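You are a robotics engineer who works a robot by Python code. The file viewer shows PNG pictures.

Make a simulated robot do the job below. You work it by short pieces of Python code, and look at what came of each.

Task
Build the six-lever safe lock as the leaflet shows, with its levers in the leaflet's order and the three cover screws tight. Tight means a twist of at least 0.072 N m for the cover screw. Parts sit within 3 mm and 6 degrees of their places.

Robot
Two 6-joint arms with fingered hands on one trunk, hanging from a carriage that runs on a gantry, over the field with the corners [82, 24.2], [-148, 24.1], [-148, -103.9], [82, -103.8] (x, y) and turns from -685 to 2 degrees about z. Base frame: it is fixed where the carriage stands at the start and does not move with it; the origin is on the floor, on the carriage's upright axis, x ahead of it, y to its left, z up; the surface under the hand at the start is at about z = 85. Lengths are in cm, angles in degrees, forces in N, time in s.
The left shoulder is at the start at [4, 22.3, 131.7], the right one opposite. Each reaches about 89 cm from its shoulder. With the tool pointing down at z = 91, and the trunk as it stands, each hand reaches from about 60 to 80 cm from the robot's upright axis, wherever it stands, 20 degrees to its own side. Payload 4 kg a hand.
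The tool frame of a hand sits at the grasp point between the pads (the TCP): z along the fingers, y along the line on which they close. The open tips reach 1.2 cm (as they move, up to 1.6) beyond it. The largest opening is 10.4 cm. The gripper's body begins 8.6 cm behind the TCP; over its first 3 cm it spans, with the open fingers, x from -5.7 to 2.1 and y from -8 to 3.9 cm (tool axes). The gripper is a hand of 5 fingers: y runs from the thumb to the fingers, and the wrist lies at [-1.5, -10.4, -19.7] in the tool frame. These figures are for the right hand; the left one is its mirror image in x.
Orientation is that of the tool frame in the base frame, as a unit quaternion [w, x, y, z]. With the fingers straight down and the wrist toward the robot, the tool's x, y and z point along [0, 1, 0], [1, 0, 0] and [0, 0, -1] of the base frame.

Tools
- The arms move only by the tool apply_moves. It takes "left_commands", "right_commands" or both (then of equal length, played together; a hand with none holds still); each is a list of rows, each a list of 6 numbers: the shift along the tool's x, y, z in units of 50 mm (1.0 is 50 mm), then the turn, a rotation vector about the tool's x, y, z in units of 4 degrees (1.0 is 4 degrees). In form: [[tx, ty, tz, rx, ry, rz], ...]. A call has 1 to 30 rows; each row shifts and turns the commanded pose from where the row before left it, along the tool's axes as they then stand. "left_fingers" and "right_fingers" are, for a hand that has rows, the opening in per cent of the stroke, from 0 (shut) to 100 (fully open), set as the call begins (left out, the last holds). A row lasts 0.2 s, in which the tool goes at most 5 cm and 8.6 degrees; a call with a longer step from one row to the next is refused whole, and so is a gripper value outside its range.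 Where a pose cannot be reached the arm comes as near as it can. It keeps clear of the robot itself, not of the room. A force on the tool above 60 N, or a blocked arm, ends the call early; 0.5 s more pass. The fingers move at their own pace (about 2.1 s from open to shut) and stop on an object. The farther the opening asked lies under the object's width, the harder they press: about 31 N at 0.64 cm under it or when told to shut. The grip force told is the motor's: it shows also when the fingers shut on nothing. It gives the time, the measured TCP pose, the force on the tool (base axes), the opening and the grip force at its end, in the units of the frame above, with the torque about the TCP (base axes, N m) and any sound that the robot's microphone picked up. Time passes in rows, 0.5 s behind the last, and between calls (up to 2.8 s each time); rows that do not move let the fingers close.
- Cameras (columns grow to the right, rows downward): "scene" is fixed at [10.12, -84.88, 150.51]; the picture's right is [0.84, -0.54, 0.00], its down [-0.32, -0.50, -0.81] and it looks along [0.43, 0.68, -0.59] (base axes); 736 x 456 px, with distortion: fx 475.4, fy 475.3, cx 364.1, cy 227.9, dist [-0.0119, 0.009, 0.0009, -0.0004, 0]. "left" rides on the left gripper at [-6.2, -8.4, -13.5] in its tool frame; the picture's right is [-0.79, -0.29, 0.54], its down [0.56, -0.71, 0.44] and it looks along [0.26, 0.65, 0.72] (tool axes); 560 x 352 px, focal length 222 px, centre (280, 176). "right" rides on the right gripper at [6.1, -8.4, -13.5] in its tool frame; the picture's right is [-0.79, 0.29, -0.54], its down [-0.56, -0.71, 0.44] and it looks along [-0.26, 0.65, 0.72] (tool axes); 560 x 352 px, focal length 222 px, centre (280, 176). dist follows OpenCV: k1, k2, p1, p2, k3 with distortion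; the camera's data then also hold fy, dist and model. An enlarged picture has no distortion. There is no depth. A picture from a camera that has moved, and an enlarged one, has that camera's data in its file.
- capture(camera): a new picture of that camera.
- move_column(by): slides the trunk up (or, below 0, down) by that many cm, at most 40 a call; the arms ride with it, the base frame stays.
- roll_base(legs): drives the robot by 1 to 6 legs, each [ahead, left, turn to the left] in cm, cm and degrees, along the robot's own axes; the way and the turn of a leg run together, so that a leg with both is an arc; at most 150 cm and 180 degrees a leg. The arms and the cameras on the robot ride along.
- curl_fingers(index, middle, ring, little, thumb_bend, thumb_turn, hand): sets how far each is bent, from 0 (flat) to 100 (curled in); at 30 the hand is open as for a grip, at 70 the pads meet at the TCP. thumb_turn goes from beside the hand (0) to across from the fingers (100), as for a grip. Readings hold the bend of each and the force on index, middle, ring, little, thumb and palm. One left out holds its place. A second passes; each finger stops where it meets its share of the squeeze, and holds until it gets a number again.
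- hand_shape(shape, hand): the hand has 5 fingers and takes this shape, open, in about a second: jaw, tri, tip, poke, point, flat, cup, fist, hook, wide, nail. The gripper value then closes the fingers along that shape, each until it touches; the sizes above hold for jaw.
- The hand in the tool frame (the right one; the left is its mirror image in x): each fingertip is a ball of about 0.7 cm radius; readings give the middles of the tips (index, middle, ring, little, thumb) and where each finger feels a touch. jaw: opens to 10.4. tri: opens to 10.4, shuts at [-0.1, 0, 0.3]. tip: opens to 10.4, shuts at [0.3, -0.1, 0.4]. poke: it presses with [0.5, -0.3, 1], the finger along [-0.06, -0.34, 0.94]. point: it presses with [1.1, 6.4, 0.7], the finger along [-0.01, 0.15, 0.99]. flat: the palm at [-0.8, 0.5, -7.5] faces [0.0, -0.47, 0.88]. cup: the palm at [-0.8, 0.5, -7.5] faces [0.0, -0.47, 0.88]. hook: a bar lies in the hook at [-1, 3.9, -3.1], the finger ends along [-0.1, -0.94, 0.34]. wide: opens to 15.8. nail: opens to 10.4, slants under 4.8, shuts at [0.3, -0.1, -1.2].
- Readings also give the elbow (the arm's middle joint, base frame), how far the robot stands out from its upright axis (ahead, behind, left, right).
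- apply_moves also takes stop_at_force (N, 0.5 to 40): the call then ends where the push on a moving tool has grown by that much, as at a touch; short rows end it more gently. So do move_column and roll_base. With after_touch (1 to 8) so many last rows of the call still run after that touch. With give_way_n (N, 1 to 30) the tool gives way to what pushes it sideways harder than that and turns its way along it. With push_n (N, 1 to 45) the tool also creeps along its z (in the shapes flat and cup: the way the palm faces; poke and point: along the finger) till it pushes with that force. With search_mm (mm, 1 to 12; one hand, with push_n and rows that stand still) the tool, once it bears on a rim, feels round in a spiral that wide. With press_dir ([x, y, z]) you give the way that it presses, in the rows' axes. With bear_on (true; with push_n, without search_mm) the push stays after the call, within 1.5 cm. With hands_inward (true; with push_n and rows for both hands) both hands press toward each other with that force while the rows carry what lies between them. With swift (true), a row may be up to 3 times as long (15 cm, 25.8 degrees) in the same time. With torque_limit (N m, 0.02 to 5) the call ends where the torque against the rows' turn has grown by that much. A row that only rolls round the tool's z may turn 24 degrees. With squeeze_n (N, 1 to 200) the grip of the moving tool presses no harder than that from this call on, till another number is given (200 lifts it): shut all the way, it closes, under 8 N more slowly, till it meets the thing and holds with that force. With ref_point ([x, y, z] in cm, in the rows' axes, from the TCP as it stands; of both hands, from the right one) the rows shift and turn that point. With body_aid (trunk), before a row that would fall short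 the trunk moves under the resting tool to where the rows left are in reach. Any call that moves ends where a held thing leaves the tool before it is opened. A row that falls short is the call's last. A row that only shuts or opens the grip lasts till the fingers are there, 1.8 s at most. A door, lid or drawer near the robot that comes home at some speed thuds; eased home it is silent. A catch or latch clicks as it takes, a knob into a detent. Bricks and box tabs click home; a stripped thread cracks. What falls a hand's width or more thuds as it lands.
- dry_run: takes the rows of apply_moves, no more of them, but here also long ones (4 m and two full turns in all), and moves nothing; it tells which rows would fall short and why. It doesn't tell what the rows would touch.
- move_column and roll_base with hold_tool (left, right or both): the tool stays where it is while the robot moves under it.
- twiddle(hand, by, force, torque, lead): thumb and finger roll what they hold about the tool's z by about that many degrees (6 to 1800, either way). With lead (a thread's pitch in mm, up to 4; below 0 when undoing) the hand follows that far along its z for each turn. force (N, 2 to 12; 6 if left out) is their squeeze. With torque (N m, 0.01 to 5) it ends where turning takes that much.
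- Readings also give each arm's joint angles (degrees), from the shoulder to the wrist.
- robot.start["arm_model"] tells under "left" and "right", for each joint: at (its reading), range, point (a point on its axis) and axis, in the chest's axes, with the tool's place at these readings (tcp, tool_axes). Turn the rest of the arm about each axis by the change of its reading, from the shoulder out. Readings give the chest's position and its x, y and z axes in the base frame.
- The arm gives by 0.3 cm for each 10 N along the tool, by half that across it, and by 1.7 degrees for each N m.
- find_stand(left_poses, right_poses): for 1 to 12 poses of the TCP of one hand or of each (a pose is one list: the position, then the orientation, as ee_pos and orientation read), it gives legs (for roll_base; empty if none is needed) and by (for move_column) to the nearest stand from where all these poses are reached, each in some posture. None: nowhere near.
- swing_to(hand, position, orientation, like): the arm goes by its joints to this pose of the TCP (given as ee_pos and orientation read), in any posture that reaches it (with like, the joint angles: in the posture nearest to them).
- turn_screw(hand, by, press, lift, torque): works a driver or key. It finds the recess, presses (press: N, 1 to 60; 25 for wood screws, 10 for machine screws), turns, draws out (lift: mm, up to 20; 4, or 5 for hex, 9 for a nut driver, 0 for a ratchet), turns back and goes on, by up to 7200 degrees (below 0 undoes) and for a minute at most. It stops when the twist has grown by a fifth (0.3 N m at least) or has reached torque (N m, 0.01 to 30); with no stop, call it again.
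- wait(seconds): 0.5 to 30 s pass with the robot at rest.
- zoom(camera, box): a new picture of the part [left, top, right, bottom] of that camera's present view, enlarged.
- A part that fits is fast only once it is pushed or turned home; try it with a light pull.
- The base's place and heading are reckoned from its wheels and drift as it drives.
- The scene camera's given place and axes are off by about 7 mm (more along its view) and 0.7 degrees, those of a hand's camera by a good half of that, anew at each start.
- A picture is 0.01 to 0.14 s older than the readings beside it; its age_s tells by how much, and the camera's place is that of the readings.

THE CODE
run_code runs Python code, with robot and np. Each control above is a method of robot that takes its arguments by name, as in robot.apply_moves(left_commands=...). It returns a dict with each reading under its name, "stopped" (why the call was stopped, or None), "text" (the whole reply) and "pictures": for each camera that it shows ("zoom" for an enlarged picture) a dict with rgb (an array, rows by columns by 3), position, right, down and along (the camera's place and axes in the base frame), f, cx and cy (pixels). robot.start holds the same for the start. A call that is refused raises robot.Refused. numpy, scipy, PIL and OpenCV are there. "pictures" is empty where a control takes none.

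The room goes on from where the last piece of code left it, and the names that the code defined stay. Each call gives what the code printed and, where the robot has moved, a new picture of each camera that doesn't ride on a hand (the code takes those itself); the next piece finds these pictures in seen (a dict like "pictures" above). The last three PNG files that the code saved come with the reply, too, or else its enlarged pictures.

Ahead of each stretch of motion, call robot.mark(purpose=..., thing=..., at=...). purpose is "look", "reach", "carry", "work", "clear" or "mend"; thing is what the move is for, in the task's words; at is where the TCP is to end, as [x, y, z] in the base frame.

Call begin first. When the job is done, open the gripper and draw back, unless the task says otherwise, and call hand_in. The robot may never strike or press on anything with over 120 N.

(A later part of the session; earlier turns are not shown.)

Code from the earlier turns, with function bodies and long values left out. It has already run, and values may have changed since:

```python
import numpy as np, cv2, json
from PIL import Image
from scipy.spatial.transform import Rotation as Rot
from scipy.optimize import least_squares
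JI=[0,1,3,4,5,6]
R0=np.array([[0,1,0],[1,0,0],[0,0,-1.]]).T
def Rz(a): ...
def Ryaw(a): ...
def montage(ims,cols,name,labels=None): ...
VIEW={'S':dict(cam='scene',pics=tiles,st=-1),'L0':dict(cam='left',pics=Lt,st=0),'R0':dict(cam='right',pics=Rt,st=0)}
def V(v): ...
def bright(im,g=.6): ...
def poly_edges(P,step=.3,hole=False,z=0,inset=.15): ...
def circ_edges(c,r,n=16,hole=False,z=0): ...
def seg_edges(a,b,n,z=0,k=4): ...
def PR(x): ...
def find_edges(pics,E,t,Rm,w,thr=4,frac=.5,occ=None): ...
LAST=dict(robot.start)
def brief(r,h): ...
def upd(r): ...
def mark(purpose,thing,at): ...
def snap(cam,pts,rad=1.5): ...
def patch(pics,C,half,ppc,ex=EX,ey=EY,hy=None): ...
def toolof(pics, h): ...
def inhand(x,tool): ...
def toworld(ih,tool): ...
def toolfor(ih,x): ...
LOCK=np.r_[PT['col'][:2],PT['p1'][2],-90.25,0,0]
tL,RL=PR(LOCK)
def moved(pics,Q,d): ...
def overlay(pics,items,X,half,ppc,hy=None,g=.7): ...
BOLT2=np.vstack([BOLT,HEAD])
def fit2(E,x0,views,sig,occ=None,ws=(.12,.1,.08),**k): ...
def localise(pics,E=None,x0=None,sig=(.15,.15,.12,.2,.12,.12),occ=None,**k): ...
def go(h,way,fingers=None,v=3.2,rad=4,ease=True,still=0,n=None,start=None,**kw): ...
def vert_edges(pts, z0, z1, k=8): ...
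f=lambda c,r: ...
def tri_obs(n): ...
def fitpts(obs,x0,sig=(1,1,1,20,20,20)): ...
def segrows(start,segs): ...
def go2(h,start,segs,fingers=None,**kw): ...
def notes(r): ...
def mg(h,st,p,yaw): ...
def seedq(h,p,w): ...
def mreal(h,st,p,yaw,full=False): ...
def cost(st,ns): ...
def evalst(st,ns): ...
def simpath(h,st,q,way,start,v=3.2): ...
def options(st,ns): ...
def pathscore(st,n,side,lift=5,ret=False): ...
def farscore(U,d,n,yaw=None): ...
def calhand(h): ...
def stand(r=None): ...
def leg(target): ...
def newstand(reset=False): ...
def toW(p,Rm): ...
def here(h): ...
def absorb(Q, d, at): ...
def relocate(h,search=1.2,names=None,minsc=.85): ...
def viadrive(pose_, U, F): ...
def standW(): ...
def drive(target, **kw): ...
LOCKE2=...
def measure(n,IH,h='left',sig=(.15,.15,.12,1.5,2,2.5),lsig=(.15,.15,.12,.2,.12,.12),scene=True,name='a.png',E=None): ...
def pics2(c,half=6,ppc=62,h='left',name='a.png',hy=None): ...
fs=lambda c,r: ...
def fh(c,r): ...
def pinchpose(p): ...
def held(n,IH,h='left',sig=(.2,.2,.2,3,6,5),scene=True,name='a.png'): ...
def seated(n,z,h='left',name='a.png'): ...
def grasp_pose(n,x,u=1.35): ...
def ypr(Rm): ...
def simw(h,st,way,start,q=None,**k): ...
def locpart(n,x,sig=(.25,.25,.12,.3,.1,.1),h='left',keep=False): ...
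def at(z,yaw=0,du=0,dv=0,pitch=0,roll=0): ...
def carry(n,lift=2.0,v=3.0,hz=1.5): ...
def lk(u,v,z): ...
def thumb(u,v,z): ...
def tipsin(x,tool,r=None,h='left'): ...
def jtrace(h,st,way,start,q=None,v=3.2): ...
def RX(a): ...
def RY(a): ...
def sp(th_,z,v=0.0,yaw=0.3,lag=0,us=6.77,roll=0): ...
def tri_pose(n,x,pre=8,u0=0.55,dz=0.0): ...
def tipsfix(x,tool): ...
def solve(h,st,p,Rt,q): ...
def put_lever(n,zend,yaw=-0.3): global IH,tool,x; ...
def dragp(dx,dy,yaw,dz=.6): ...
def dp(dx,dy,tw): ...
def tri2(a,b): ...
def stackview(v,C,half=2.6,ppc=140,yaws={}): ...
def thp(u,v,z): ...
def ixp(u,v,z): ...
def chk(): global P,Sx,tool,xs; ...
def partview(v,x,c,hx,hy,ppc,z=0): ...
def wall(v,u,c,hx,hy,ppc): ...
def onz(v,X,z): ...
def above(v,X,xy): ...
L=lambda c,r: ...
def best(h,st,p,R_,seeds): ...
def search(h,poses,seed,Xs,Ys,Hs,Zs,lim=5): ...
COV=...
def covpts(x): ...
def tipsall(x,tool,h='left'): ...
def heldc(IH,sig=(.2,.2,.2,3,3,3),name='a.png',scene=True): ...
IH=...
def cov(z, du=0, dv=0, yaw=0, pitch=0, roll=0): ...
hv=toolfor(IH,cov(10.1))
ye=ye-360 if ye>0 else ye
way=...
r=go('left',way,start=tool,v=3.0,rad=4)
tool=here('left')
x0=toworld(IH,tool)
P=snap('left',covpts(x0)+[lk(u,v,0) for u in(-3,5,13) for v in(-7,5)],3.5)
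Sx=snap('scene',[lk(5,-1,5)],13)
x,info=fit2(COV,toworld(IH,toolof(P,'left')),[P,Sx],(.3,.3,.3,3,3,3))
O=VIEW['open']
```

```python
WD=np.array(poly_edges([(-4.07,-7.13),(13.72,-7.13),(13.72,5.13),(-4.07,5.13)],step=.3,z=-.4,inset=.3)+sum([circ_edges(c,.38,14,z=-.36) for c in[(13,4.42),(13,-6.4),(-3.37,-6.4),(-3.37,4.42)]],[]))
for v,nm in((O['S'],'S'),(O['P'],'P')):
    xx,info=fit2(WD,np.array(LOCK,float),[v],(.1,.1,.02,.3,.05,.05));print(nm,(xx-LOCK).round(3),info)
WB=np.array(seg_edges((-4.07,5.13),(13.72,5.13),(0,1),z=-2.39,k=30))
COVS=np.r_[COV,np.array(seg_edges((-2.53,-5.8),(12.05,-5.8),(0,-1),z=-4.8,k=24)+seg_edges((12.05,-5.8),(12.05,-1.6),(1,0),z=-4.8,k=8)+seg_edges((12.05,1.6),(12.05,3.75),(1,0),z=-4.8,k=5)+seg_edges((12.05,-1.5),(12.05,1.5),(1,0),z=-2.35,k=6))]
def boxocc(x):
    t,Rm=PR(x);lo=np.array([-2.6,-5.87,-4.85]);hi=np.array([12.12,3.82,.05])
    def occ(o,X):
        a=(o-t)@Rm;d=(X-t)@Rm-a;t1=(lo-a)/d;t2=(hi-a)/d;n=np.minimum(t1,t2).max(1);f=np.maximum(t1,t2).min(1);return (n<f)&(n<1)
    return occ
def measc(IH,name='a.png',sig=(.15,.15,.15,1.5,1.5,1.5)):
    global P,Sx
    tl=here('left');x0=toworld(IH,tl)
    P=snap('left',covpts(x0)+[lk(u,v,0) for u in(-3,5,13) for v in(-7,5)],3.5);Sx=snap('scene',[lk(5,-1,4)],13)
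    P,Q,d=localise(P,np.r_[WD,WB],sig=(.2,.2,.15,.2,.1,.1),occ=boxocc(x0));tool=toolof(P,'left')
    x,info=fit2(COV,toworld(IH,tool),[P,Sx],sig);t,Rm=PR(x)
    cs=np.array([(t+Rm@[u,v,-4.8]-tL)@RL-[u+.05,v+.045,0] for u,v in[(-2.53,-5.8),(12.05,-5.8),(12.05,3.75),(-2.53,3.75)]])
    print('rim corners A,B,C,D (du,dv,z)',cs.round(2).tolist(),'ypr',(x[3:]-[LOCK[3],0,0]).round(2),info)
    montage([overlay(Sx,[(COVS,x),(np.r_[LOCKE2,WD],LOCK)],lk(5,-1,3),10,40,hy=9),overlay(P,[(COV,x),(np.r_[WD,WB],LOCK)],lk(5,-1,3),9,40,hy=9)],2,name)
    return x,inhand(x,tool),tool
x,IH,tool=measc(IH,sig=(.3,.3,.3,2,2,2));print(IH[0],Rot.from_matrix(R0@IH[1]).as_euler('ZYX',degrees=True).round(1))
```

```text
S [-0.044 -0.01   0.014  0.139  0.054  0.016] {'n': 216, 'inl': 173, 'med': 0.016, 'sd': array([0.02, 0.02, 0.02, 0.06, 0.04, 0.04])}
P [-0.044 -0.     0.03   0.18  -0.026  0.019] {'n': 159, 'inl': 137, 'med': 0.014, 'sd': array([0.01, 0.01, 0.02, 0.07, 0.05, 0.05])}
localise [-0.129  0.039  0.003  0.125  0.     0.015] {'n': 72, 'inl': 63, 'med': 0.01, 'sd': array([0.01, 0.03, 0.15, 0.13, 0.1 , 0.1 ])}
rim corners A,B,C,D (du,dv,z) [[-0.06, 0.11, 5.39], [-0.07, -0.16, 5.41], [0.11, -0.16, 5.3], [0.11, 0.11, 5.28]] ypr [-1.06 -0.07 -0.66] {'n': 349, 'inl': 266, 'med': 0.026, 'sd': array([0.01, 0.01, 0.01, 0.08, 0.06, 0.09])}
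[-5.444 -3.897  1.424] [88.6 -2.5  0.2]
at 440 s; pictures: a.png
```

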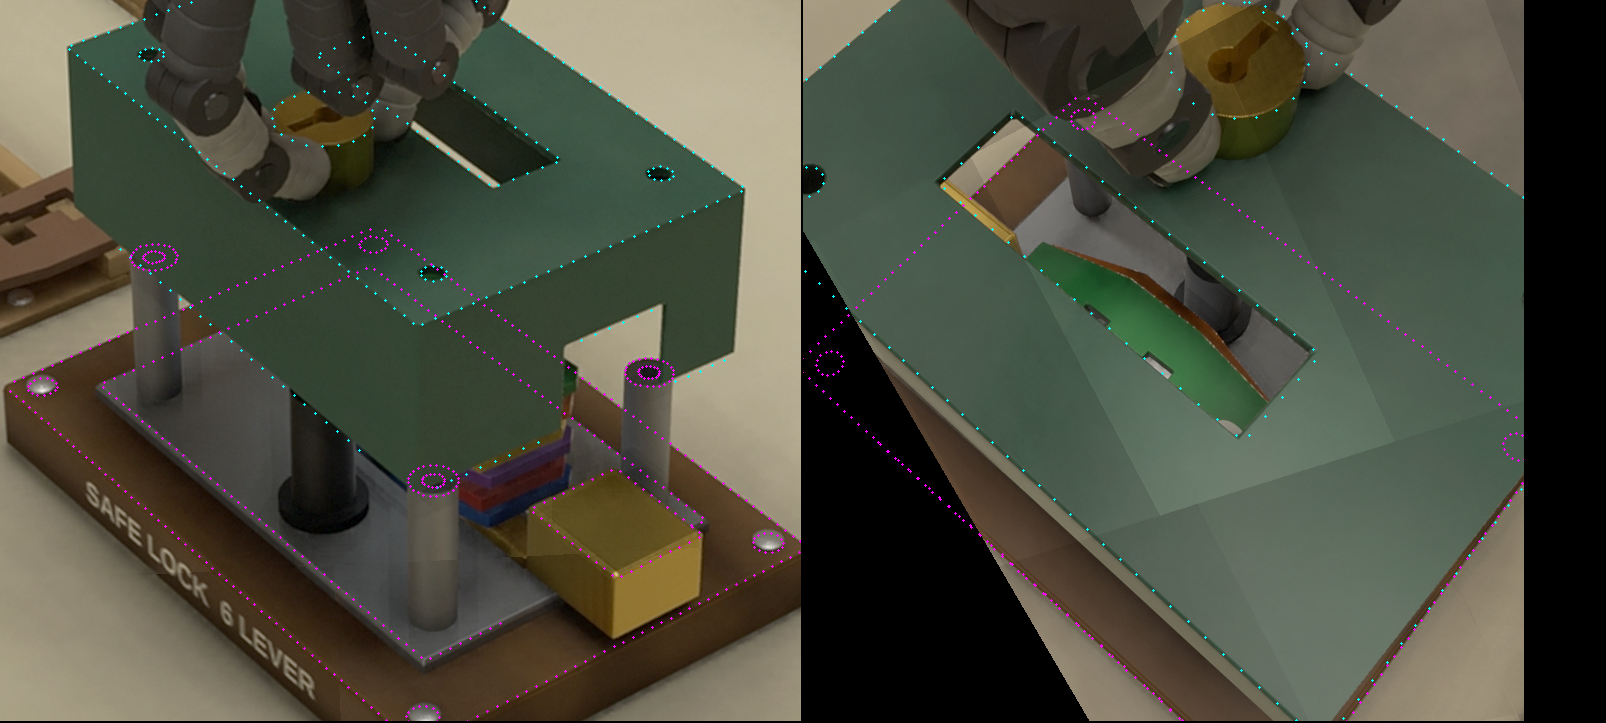

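```python
def xf(E,dv,yaw):
    E=E.copy();Q=Rz(yaw);E[:,:3]=E[:,:3]@Q.T+[0,dv,0];E[:,3:]=E[:,3:]@Q.T;return E
WD=xf(WD,-.044,.16);WB=xf(WB,-.044,.16)
x,IH,tool=measc(IH,sig=(.3,.3,.3,2,2,2))
kw=dict(yaw=.13,du=-.02)
r=go2('left',tool,[toolfor(IH,cov(9.2,dv=.05,**kw))+(3,),toolfor(IH,cov(7.2,dv=.05,**kw))+(4,)],stop_at_force=3)
x,IH,tool=measc(IH)
```

```text
localise [-0.087  0.041  0.006  0.033  0.001  0.014] {'n': 91, 'inl': 84, 'med': 0.005, 'sd': array([0.01, 0.03, 0.15, 0.12, 0.1 , 0.1 ])}
rim corners A,B,C,D (du,dv,z) [[-0.06, 0.08, 5.41], [-0.06, -0.17, 5.41], [0.11, -0.17, 5.3], [0.11, 0.08, 5.29]] ypr [-0.98 -0.03 -0.68] {'n': 351, 'inl': 265, 'med': 0.022, 'sd': array([0.01, 0.01, 0.01, 0.08, 0.06, 0.09])}
t=441.5 left p=[ 57.85 -20.57  95.9 ] ypr=[-178.9    0.1   -2.2] F=[-0.8, -0.4, -3.5] T=[-0.04, 0.06, 0.01] open=1.64 grip=21.6 ff=[11.4, 8.7, 0.0, 0.1, 18.6, 0.0] stop=None
localise [ 0.032  0.065 -0.035  0.043 -0.001  0.029] {'n': 107, 'inl': 98, 'med': 0.01, 'sd': array([0.01, 0.02, 0.1 , 0.1 , 0.1 , 0.1 ])}
rim corners A,B,C,D (du,dv,z) [[0.04, 0.11, 2.45], [0.04, 0.13, 2.52], [0.03, 0.13, 2.5], [0.03, 0.11, 2.44]] ypr [ 0.08 -0.27 -0.07] {'n': 343, 'inl': 251, 'med': 0.019, 'sd': array([0.01, 0.01, 0.01, 0.08, 0.07, 0.09])}
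at 442 s; pictures: scene, a.png
```

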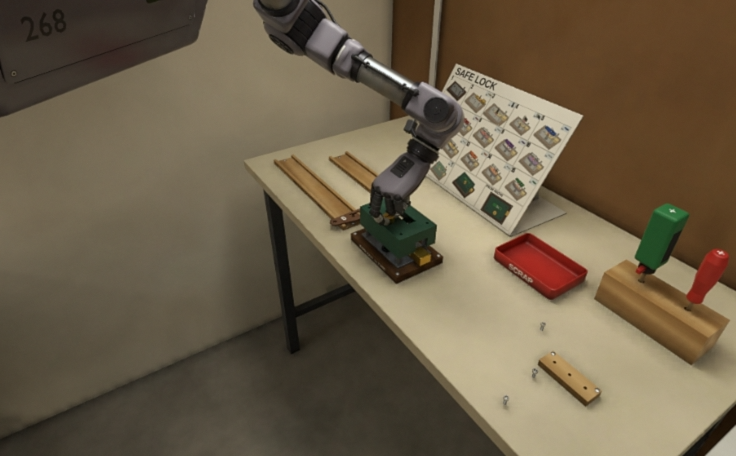

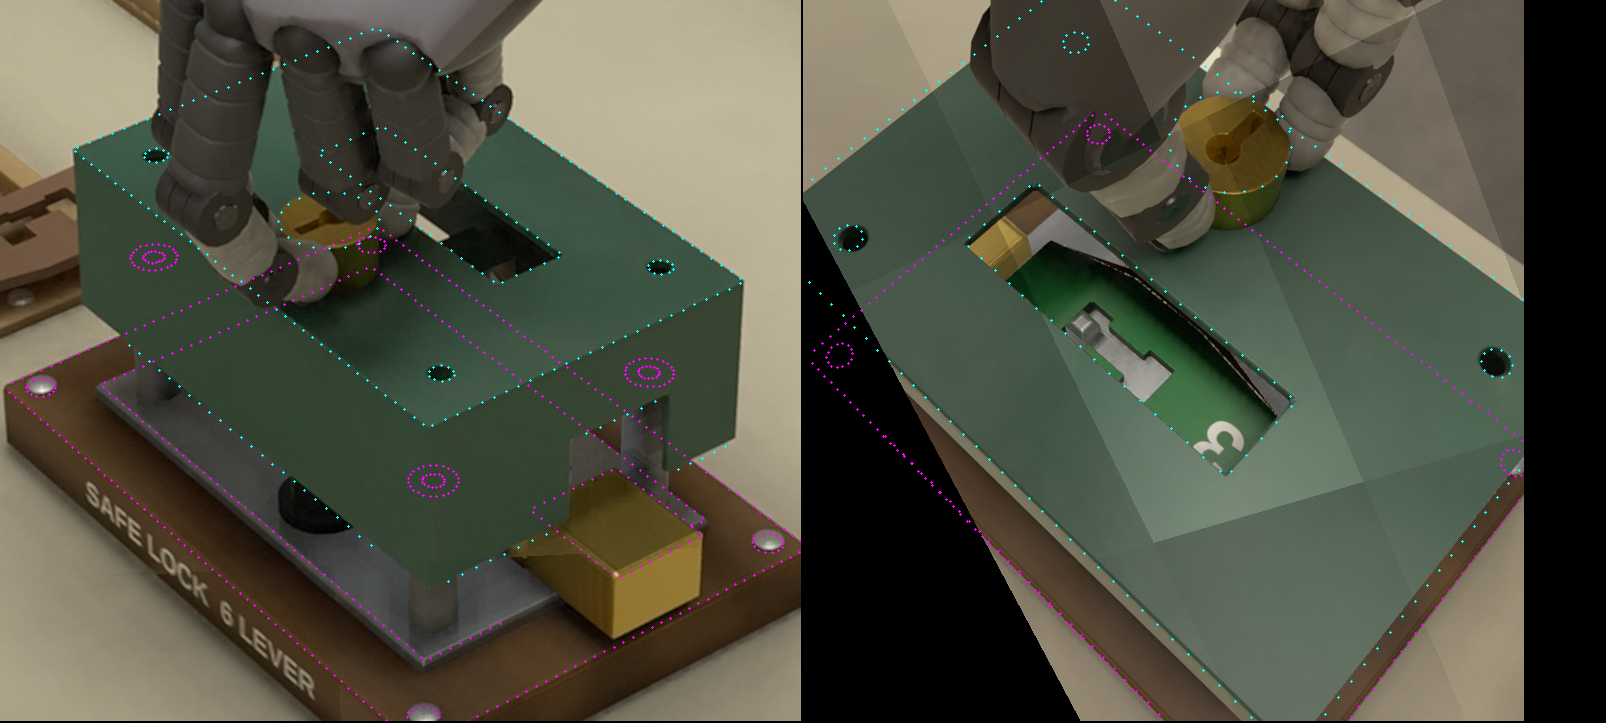

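```python
r=go2('left',tool,[toolfor(IH,cov(6.85,dv=-.02,**kw))+(2,),toolfor(IH,cov(5.0,dv=-.02,**kw))+(4,)],stop_at_force=3)
x,IH,tool=measc(IH)
```

```text
t=443.2 left p=[ 57.72 -20.54  94.63] ypr=[-178.9    0.3   -2.6] F=[0.6, 0.9, -2.4] T=[-0.11, 0.04, 0.0] open=1.59 grip=22.7 ff=[11.9, 10.9, 0.1, 0.0, 18.9, 0.0] stop=stopped in row 6 (left hand): the force on the tool changed by as much as was asked; the commanded pose now lies on the row's line, as far along as the tool got
stopped in row 6 (left hand): the force on the tool changed by as much as was asked; the commanded pose now lies on the row's line, as far along as the tool got
localise [-0.031  0.003 -0.016  0.032 -0.     0.024] {'n': 105, 'inl': 93, 'med': 0.008, 'sd': array([0.01, 0.02, 0.12, 0.1 , 0.1 , 0.1 ])}
rim corners A,B,C,D (du,dv,z) [[0.1, 0.09, 0.84], [0.07, 0.44, 1.8], [-0.17, 0.44, 1.93], [-0.14, 0.09, 0.96]] ypr [ 1.39 -3.79  0.77] {'n': 241, 'inl': 157, 'med': 0.03, 'sd': array([0.01, 0.01, 0.01, 0.11, 0.08, 0.14])}
at 443 s; pictures: scene, a.png
```

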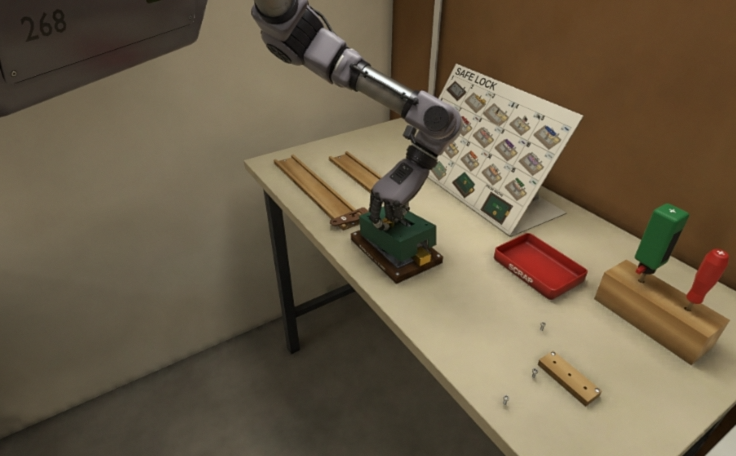

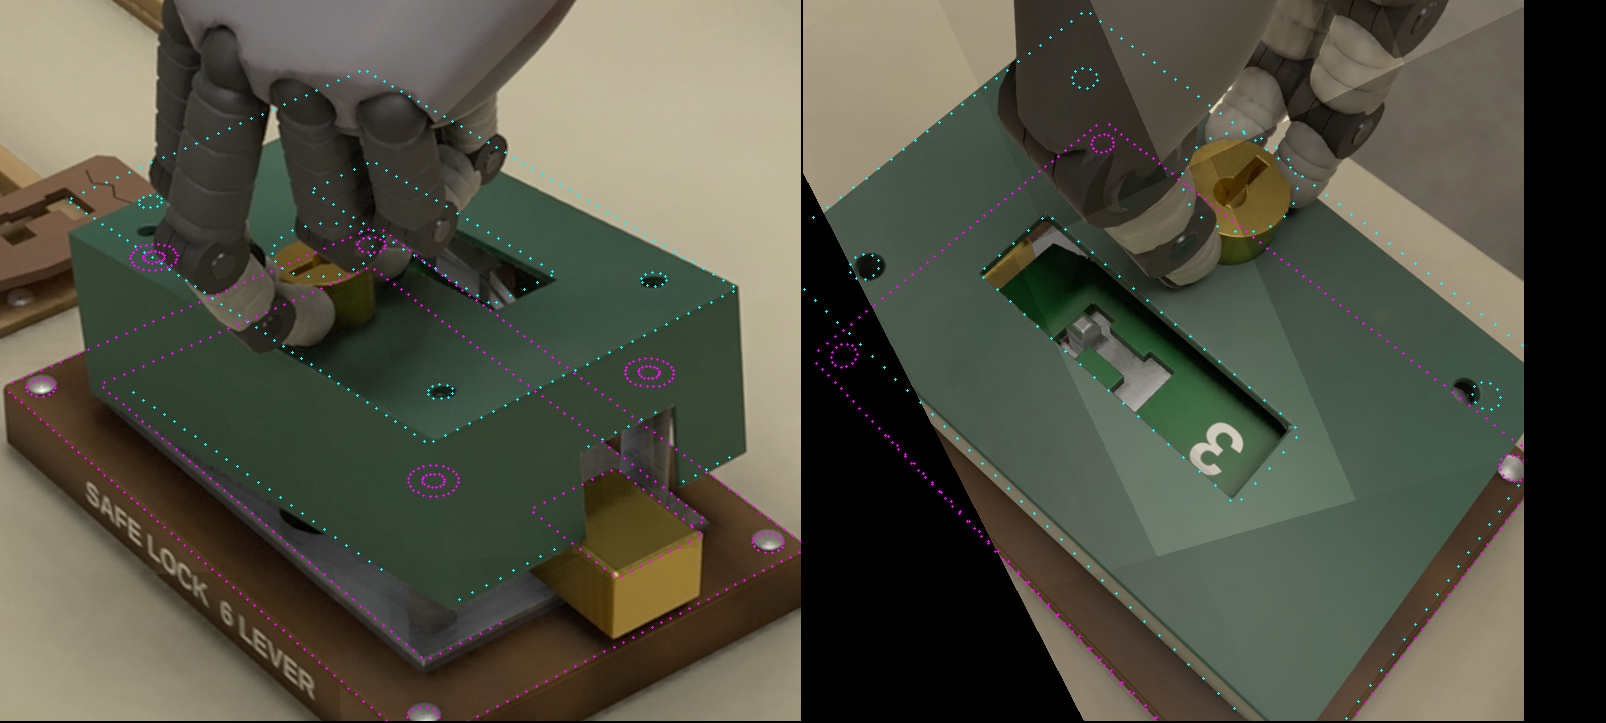

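```python
COVS=np.r_[COV,np.array(seg_edges((-2.53,-5.8),(12.05,-5.8),(0,-1),z=-4.7,k=24)+seg_edges((12.05,-5.8),(12.05,-1.6),(1,0),z=-4.7,k=8)+seg_edges((12.05,1.6),(12.05,3.75),(1,0),z=-4.7,k=5)+seg_edges((12.05,-1.5),(12.05,1.5),(1,0),z=-2.3,k=6))]
x0=x.copy();x0[4]=-7;t,Rm=PR(x);Rn=PR(x0)[1];x0[:3]=t+Rm@[11,-1,0]-Rn@[11,-1,0]
x,IH,tool=measc(inhand(x0,tool),sig=(.3,.3,.3,2,2,2));print(IH[0],Rot.from_matrix(R0@IH[1]).as_euler('ZYX',degrees=True).round(1));tipsall(x,tool)
t,Rm=PR(x)
def wall2(v,x,u,c,hx,hy,ppc):
    t,Rm=PR(x);C=t+Rm@[u,c[0],c[1]];im=bright(patch(v,C,hx,ppc,Rm[:,1],-Rm[:,2],hy),.55).copy();H,W=im.shape[:2];ov=im.copy()
    for a in np.arange(np.ceil(c[0]-hx),c[0]+hx,.5):
        k=int(round((W-1)/2+(a-c[0])*ppc));cv2.line(ov,(k,0),(k,H),(0,255,255),1);cv2.putText(im,f'{a:g}',(k+2,H-4),0,.42,(0,255,255),1)
    for w in np.arange(np.ceil(c[1]-hy),c[1]+hy):
        k=int(round((H-1)/2-(w-c[1])*ppc));cv2.line(ov,(0,k),(W,k),(0,255,255),1);cv2.putText(im,f'{w:g}',(2,k-2),0,.42,(0,255,255),1)
    return cv2.addWeighted(im,.85,ov,.15,0)
Image.fromarray(wall2(Sx,x,12.05,(-1,-3),5.5,3.6,110)).save('b.png')
```

```text
localise [-0.03   0.005 -0.029  0.036 -0.001  0.026] {'n': 107, 'inl': 95, 'med': 0.008, 'sd': array([0.01, 0.02, 0.09, 0.1 , 0.1 , 0.1 ])}
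rim corners A,B,C,D (du,dv,z) [[0.69, -0.2, 0.14], [0.56, 0.43, 2.02], [0.14, 0.42, 2.01], [0.28, -0.21, 0.13]] ypr [ 2.5  -7.42 -0.05] {'n': 312, 'inl': 236, 'med': 0.019, 'sd': array([0.01, 0.01, 0.01, 0.1 , 0.06, 0.09])}
[-5.486 -3.747  2.007] [ 91.  -10.   -0.4]
tips in part [[4.9, -5.34, 0.8], [6.59, -5.33, 0.58], [9.52, -3.54, 7.04], [11.1, -3.25, 7.23], [5.51, -2.27, 0.74]]
at 443 s; pictures: a.png, b.png
```

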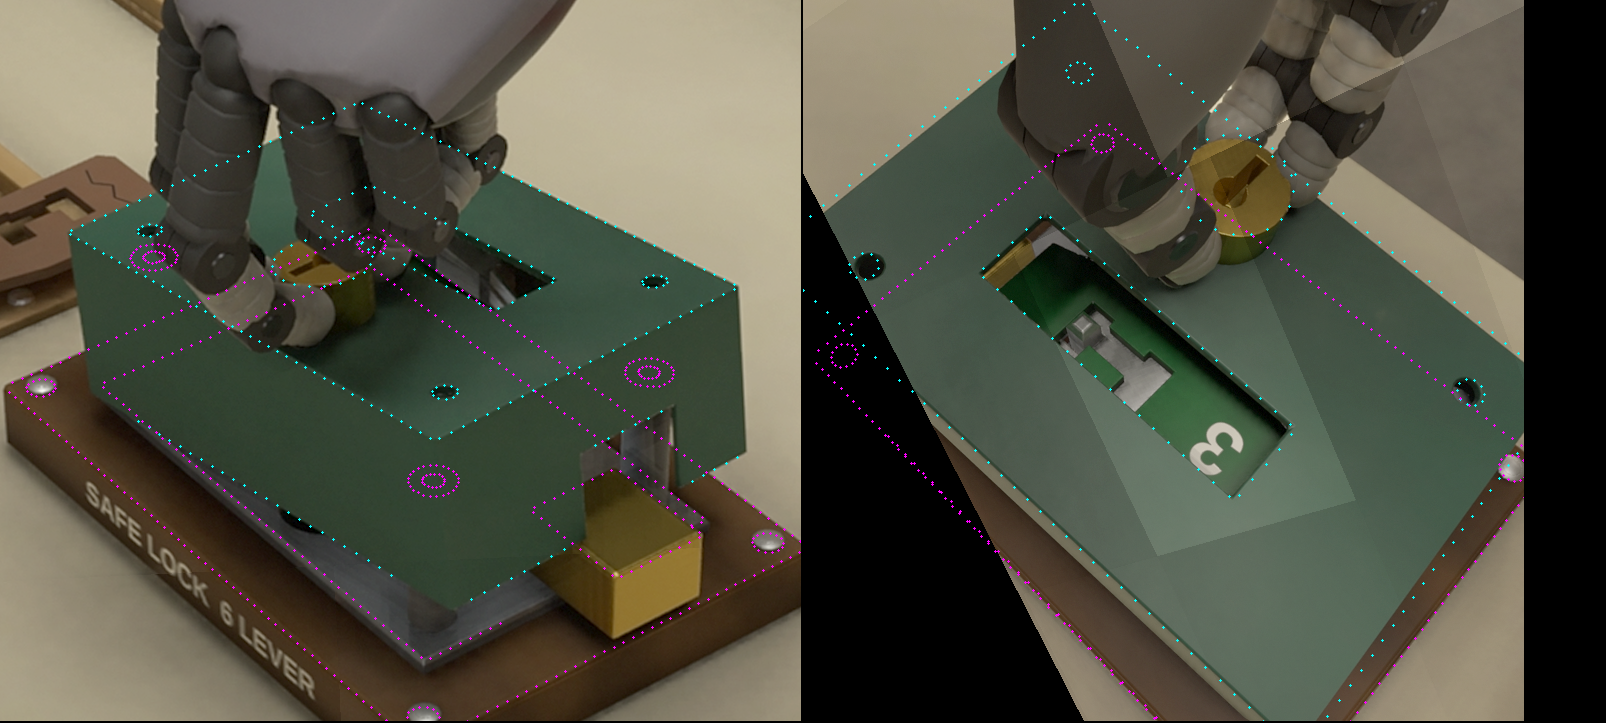

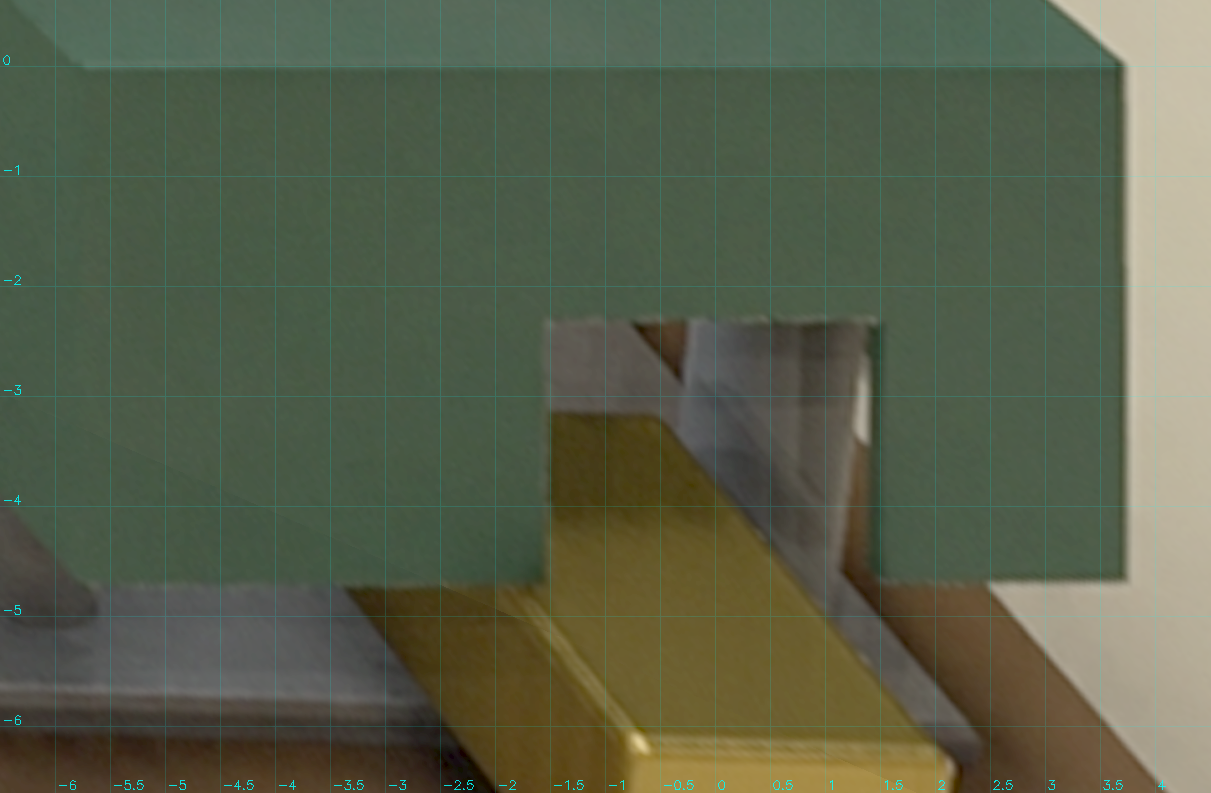

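```python
def gather(v,E,x,w,occ=None):
    t,Rm=PR(x);f=find_edges(v,E,t,Rm,w,4,.5,occ)
    return v[0]['position'],np.array([i for i,_ in f],int),np.array([X for _,X in f]).reshape(-1,3)
def eres(E,x,o,I,X):
    t,Rm=PR(x);om=(o-t)@Rm;d=(X-o)@Rm;Y=om+d*((E[I,2]-om[2])/d[:,2])[:,None];return np.sum((Y-E[I,:3])*E[I,3:],1)
def joint(P,Sx,EP,ES,x0,EL,occ,ELS=None):
    # unknown: part pose, hand-camera correction, small scene shift
    x=np.array(x0,float);o0=P[0]['position'];a=np.r_[x,np.zeros(9)];L=np.array(LOCK,float)
    def corr(a):
        Q=Rot.from_euler('ZYX',a[9:12],degrees=True).as_matrix();return Q,o0+a[6:9]-Q@o0
    for w in(.15,.1,.08):
        Q,d=corr(a);Pm=moved(P,Q,d);Sm=moved(Sx,np.eye(3),a[12:15])
        A=gather(Pm,EP,a[:6],w);B=gather(Pm,EL,L,w,occ);C=gather(Sm,ES,a[:6],w);D=gather(Sm,ELS,L,w,occ)
        A=(o0,A[1],(A[2]-d)@Q);B=(o0,B[1],(B[2]-d)@Q);C=(Sx[0]['position'],C[1],C[2]-a[12:15]);D=(Sx[0]['position'],D[1],D[2]-a[12:15])
        def raw(a):
            Q,d=corr(a);s=a[12:15]
            return [eres(EP,a[:6],Q@o0+d,A[1],A[2]@Q.T+d),eres(EL,L,Q@o0+d,B[1],B[2]@Q.T+d),eres(ES,a[:6],C[0]+s,C[1],C[2]+s),eres(ELS,L,D[0]+s,D[1],D[2]+s)]
        def res(a):
            r=np.concatenate(raw(a))/.03;return np.r_[np.sign(r)*np.sqrt(np.log1p(r**2))*.5,(a[:6]-x0)/[.3,.3,.3,2,2,2],a[6:12]/[.2,.2,.2,.25,.15,.15],a[12:]/.05]
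        a=least_squares(res,a).x
    Q,d=corr(a);print('joint cam',a[6:12].round(2),'scene',a[12:].round(2),[(len(r),int((abs(r)<.04).sum())) for r in raw(a)])
    return a[:6],moved(P,Q,d),moved(Sx,np.eye(3),a[12:15])
def measc(IH,name='a.png',sig=(.2,.2,.2,2,2,2),new=True):
    global P,Sx,P_,Sx_
    tl=here('left');x0=toworld(IH,tl)
    if new:P_=snap('left',covpts(x0)+[lk(u,v,0) for u in(-3,5,13) for v in(-7,5)],3.5);Sx_=snap('scene',[lk(5,-1,4)],13)
    P,Q,d=localise(P_,np.r_[WD,WB],sig=(.2,.2,.15,.2,.1,.1),occ=boxocc(x0));tool=toolof(P,'left')
    x,info=fit2(COV,toworld(IH,tool),[P],sig)
    x,P,Sx=joint(P,Sx_,COV,COVS,x,np.r_[WD,WB],boxocc(x),np.r_[WD,LOCKE2]);tool=toolof(P,'left');t,Rm=PR(x)
    cs=np.array([(t+Rm@[u,v,-4.7]-tL)@RL-[u+.03,v+.03,0] for u,v in[(-2.53,-5.8),(12.05,-5.8),(12.05,3.75),(-2.53,3.75)]])
    print('rim corners A,B,C,D (du,dv,z)',cs.round(2).tolist(),'ypr',(x[3:]-[LOCK[3],0,0]).round(2),'notch mid',((t+Rm@[12.05,-.02,-4.7]-tL)@RL).round(2))
    montage([overlay(Sx,[(COVS,x),(np.r_[LOCKE2,WD],LOCK)],lk(5,-1,3),10,40,hy=9),overlay(P,[(COV,x),(np.r_[WD,WB],LOCK)],lk(5,-1,3),9,40,hy=9)],2,name)
    return x,inhand(x,tool),tool
x,IH,tool=measc(IH)
BH=np.array(seg_edges((3.95,1.4),(7.25,1.4),(0,1),z=1.58,k=14)+seg_edges((7.27,-1.4),(7.27,1.4),(1,0),z=-.4,k=12)+seg_edges((5,-1.4),(7.25,-1.4),(0,-1),z=-.4,k=10))
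print(BOLT2[BOLT2[:,2]>1][:,:3].min(0),BOLT2[BOLT2[:,2]>1][:,:3].max(0))
montage([partview(v,np.array(LOCK,float),(12.3,0),2.5,2.5,140,z=2.0) for v in (O['P'],O['S'])],2,'b.png')
```

```text
localise [-0.027  0.013 -0.075  0.034 -0.002  0.029] {'n': 110, 'inl': 99, 'med': 0.01, 'sd': array([0.01, 0.02, 0.07, 0.1 , 0.1 , 0.1 ])}
joint cam [ 0.06  0.    0.05  0.03  0.15 -0.03] scene [ 0.    0.01 -0.01] [(178, 144), (113, 99), (61, 40), (211, 171)]
rim corners A,B,C,D (du,dv,z) [[0.84, -0.31, 0.08], [0.7, 0.39, 2.01], [0.25, 0.38, 1.93], [0.4, -0.32, -0.0]] ypr [ 2.75 -7.63 -0.48] notch mid [12.51  0.39  1.97]
[ 3.95 -1.36  1.55] [7.25 1.36 1.55]
at 443 s; pictures: a.png, b.png
```

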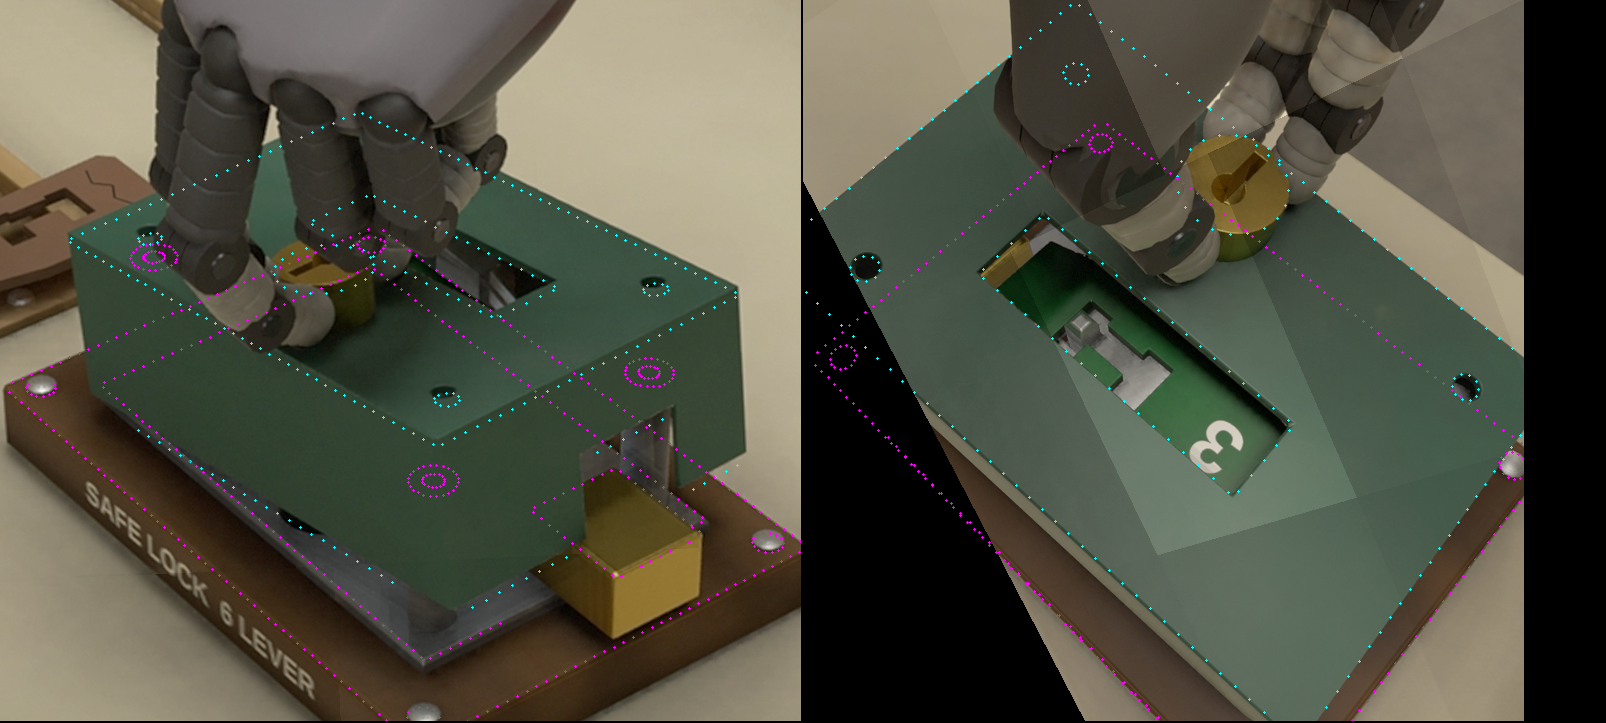

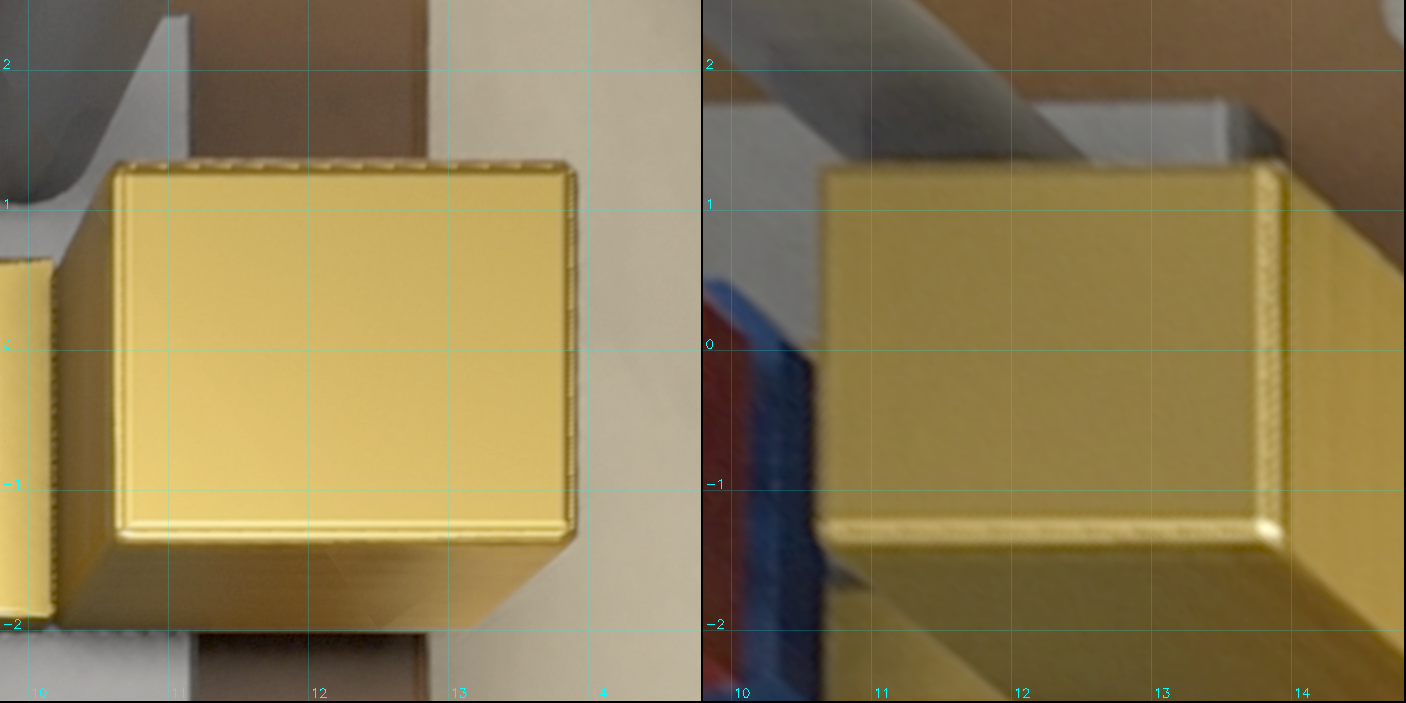

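```python
def measc(IH,name='a.png',sig=(.2,.2,.2,2,2,2),new=True,dz=.2):
    global P,Sx,P_,Sx_
    tl=here('left');x0=toworld(IH,tl)
    if new:P_=snap('left',covpts(x0)+[lk(u,v,0) for u in(-3,5,13) for v in(-7,5)],3.5);Sx_=snap('scene',[lk(5,-1,4)],13)
    P,Q,d=localise(moved(P_,np.eye(3),np.array([0,0,dz])),np.r_[WD,WB],sig=(.2,.2,.02,.2,.1,.1),occ=boxocc(x0));tool=toolof(P,'left')
    x,info=fit2(COV,toworld(IH,tool),[P],sig)
    x,P,Sx=joint(P,Sx_,COV,COVS,x,np.r_[WD,WB],boxocc(x),np.r_[WD,LOCKE2]);tool=toolof(P,'left');t,Rm=PR(x)
    cs=np.array([(t+Rm@[u,v,-4.7]-tL)@RL-[u+.03,v+.03,0] for u,v in[(-2.53,-5.8),(12.05,-5.8),(12.05,3.75),(-2.53,3.75)]])
    print('rim corners A,B,C,D (du,dv,z)',cs.round(2).tolist(),'ypr',(x[3:]-[LOCK[3],0,0]).round(2),'notch mid',((t+Rm@[12.05,-.02,-4.7]-tL)@RL).round(2))
    montage([overlay(Sx,[(COVS,x),(np.r_[LOCKE2,WD],LOCK)],lk(5,-1,3),10,40,hy=9),overlay(P,[(COV,x),(np.r_[WD,WB],LOCK)],lk(5,-1,3),9,40,hy=9)],2,name)
    return x,inhand(x,tool),tool
x,IH,tool=measc(IH,new=False,dz=.3);print(IH[0],Rot.from_matrix(R0@IH[1]).as_euler('ZYX',degrees=True).round(1),tool[0],here('left')[0])
```

```text
localise [-0.025  0.053  0.005  0.033  0.007  0.007] {'n': 115, 'inl': 88, 'med': 0.007, 'sd': array([0.01, 0.01, 0.02, 0.1 , 0.1 , 0.1 ])}
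joint cam [ 0.03  0.01  0.08 -0.02  0.09 -0.06] scene [ 0.   -0.03 -0.01] [(178, 153), (110, 97), (218, 184), (218, 148)]
rim corners A,B,C,D (du,dv,z) [[0.86, -0.29, 0.33], [0.72, 0.36, 2.23], [0.3, 0.35, 2.19], [0.43, -0.3, 0.3]] ypr [ 2.57 -7.47 -0.2 ] notch mid [12.54  0.36  2.21]
[-5.385 -3.655  2.273] [ 91.1 -10.   -0.5] [ 57.785 -20.631  94.732] [ 57.72  -20.598  94.483]
at 443 s; pictures: a.png
```

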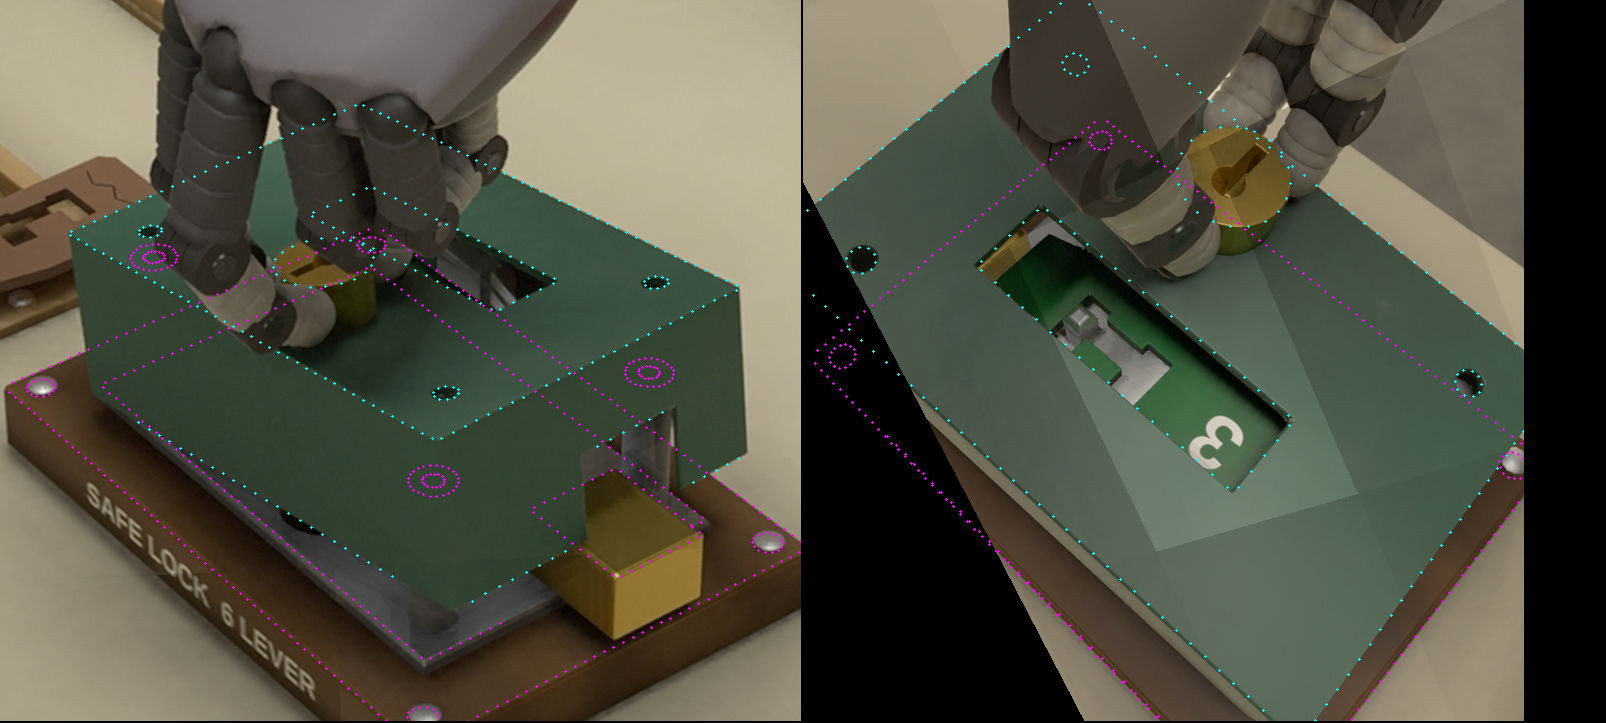

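```python
kw=dict(yaw=.13,du=-.02)
tg=toolfor(IH,cov(7.05,dv=-.02,**kw));print(tg[0],ypr(tg[1]),solve('left',standW(),tg[0],tg[1],np.array(LAST['left_joint angles'])[JI]))
mark('mend','cover',tg[0])
r=go2('left',tool,[tg+(6,)],squeeze_n=28,stop_at_force=4)
x,IH,tool=measc(IH,dz=.3);print(IH[0],Rot.from_matrix(R0@IH[1]).as_euler('ZYX',degrees=True).round(1));tipsall(x,tool)
```

```text
[ 57.727 -20.725  95.748] [178.781   0.268 -10.037] (array([ -20.056,   42.954,   98.415,   68.514, -102.739, -117.084]), np.float64(12.26058831934678))
t=444.9 left p=[ 57.77 -20.72  95.62] ypr=[178.6   0.4 -10.1] F=[1.0, 0.8, -1.7] T=[-0.01, 0.01, 0.06] open=1.51 grip=28.4 ff=[13.9, 12.6, 0.1, 0.0, 24.5, 0.1] stop=None
localise [-0.013  0.085  0.     0.033  0.001  0.022] {'n': 64, 'inl': 55, 'med': 0.014, 'sd': array([0.01, 0.03, 0.02, 0.15, 0.1 , 0.1 ])}
joint cam [ 0.04  0.01 -0.08 -0.04  0.09 -0.  ] scene [-0.01 -0.03 -0.01] [(180, 143), (59, 52), (183, 153), (240, 171)]
rim corners A,B,C,D (du,dv,z) [[-0.34, 0.42, 2.97], [-0.4, -0.22, 1.77], [0.03, -0.23, 1.92], [0.1, 0.41, 3.12]] ypr [-2.54  4.7   0.91] notch mid [11.94 -0.22  1.86]
[-5.273 -3.855  1.752] [88.6 -5.4  0.9]
tips in part [[4.8, -5.23, 1.06], [6.5, -5.15, 0.98], [8.82, -3.14, 7.62], [10.37, -2.78, 7.93], [5.56, -2.2, 1.02]]
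at 445 s; pictures: scene, a.png
```

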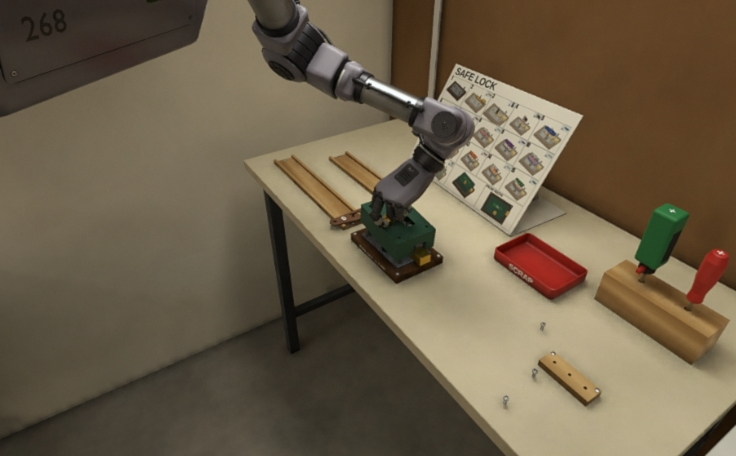

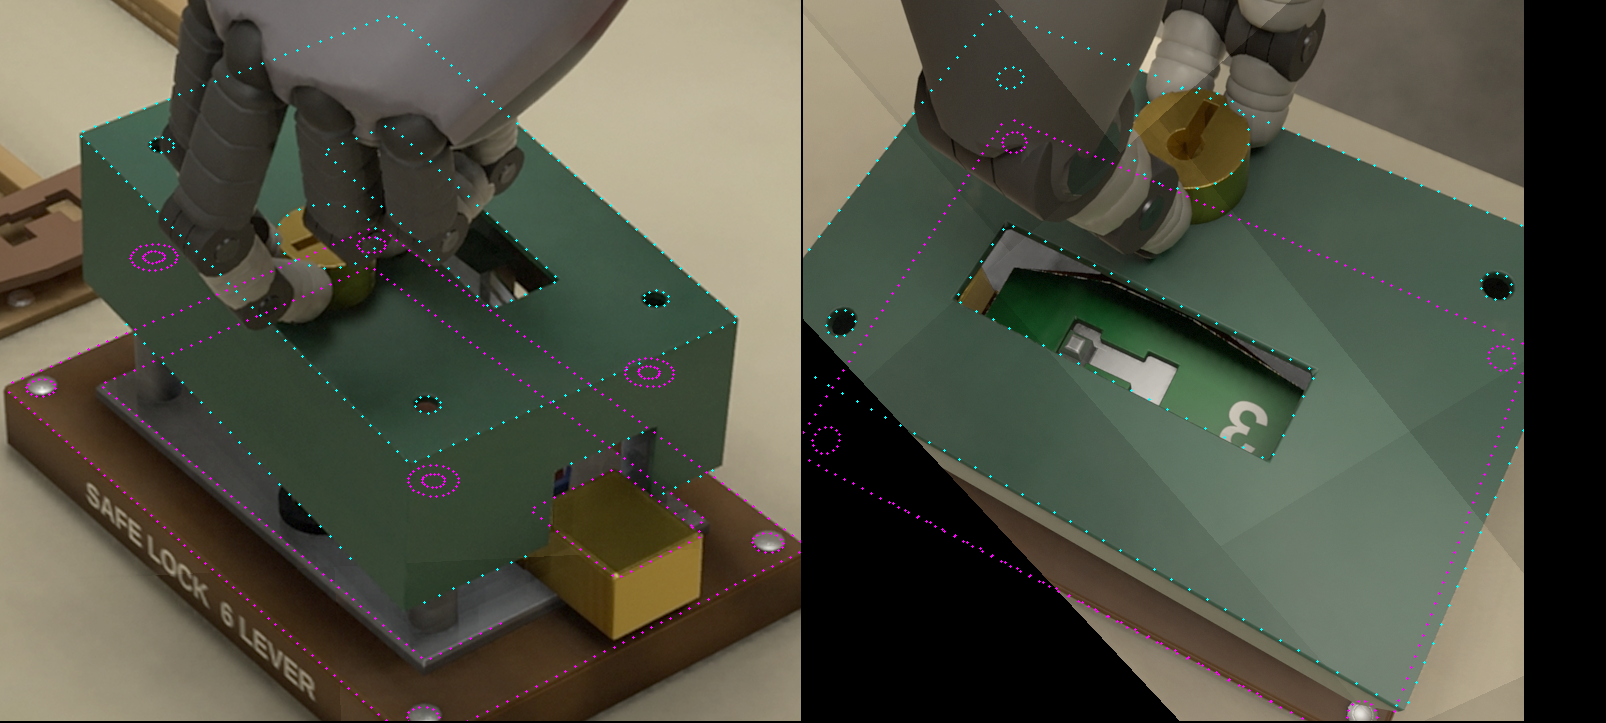

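```python
t,Rm=PR(x);bo=(t+Rm@[5.6,-3.8,.8]-tool[0])@tool[1]
Ri=R0.T@Rot.from_euler('ZYX',[88.5,-3.8,.7],degrees=True).as_matrix();IH2=(bo-Ri@[5.6,-3.8,.8],Ri)
tg=toolfor(IH2,cov(7.05,dv=-.02,**kw));print(tg[0],ypr(tg[1]))
r=go2('left',tool,[tg+(5,)],stop_at_force=4)
x,IH,tool=measc(IH2,dz=.25);print(IH[0],Rot.from_matrix(R0@IH[1]).as_euler('ZYX',degrees=True).round(1));tipsall(x,tool)
```

```text
[ 57.79  -20.59   95.761] [-178.623   -0.6     -3.817]
t=446.2 left p=[ 57.95 -20.41  95.63] ypr=[-178.6   -0.7   -3.8] F=[0.1, 0.2, -1.9] T=[-0.03, 0.03, 0.0] open=1.53 grip=27.8 ff=[14.4, 12.4, 0.1, 0.0, 24.6, 0.0] stop=None
localise [ 0.015  0.002 -0.     0.002 -0.     0.019] {'n': 97, 'inl': 90, 'med': 0.007, 'sd': array([0.01, 0.01, 0.02, 0.11, 0.1 , 0.1 ])}
joint cam [ 0.03  0.02 -0.07 -0.01  0.08 -0.01] scene [-0.01 -0.05 -0.  ] [(180, 144), (97, 90), (215, 184), (243, 175)]
rim corners A,B,C,D (du,dv,z) [[0.11, -0.22, 2.2], [0.11, 0.01, 2.53], [-0.05, 0.01, 2.47], [-0.04, -0.22, 2.13]] ypr [ 0.92 -1.31 -0.39] notch mid [12.09  0.02  2.49]
[-5.331 -3.784  1.78 ] [89.2 -5.3  0.4]
tips in part [[4.81, -5.21, 1.05], [6.51, -5.15, 0.97], [8.84, -3.22, 7.63], [10.39, -2.87, 7.94], [5.47, -2.2, 1.11]]
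at 446 s; pictures: scene, a.png
```

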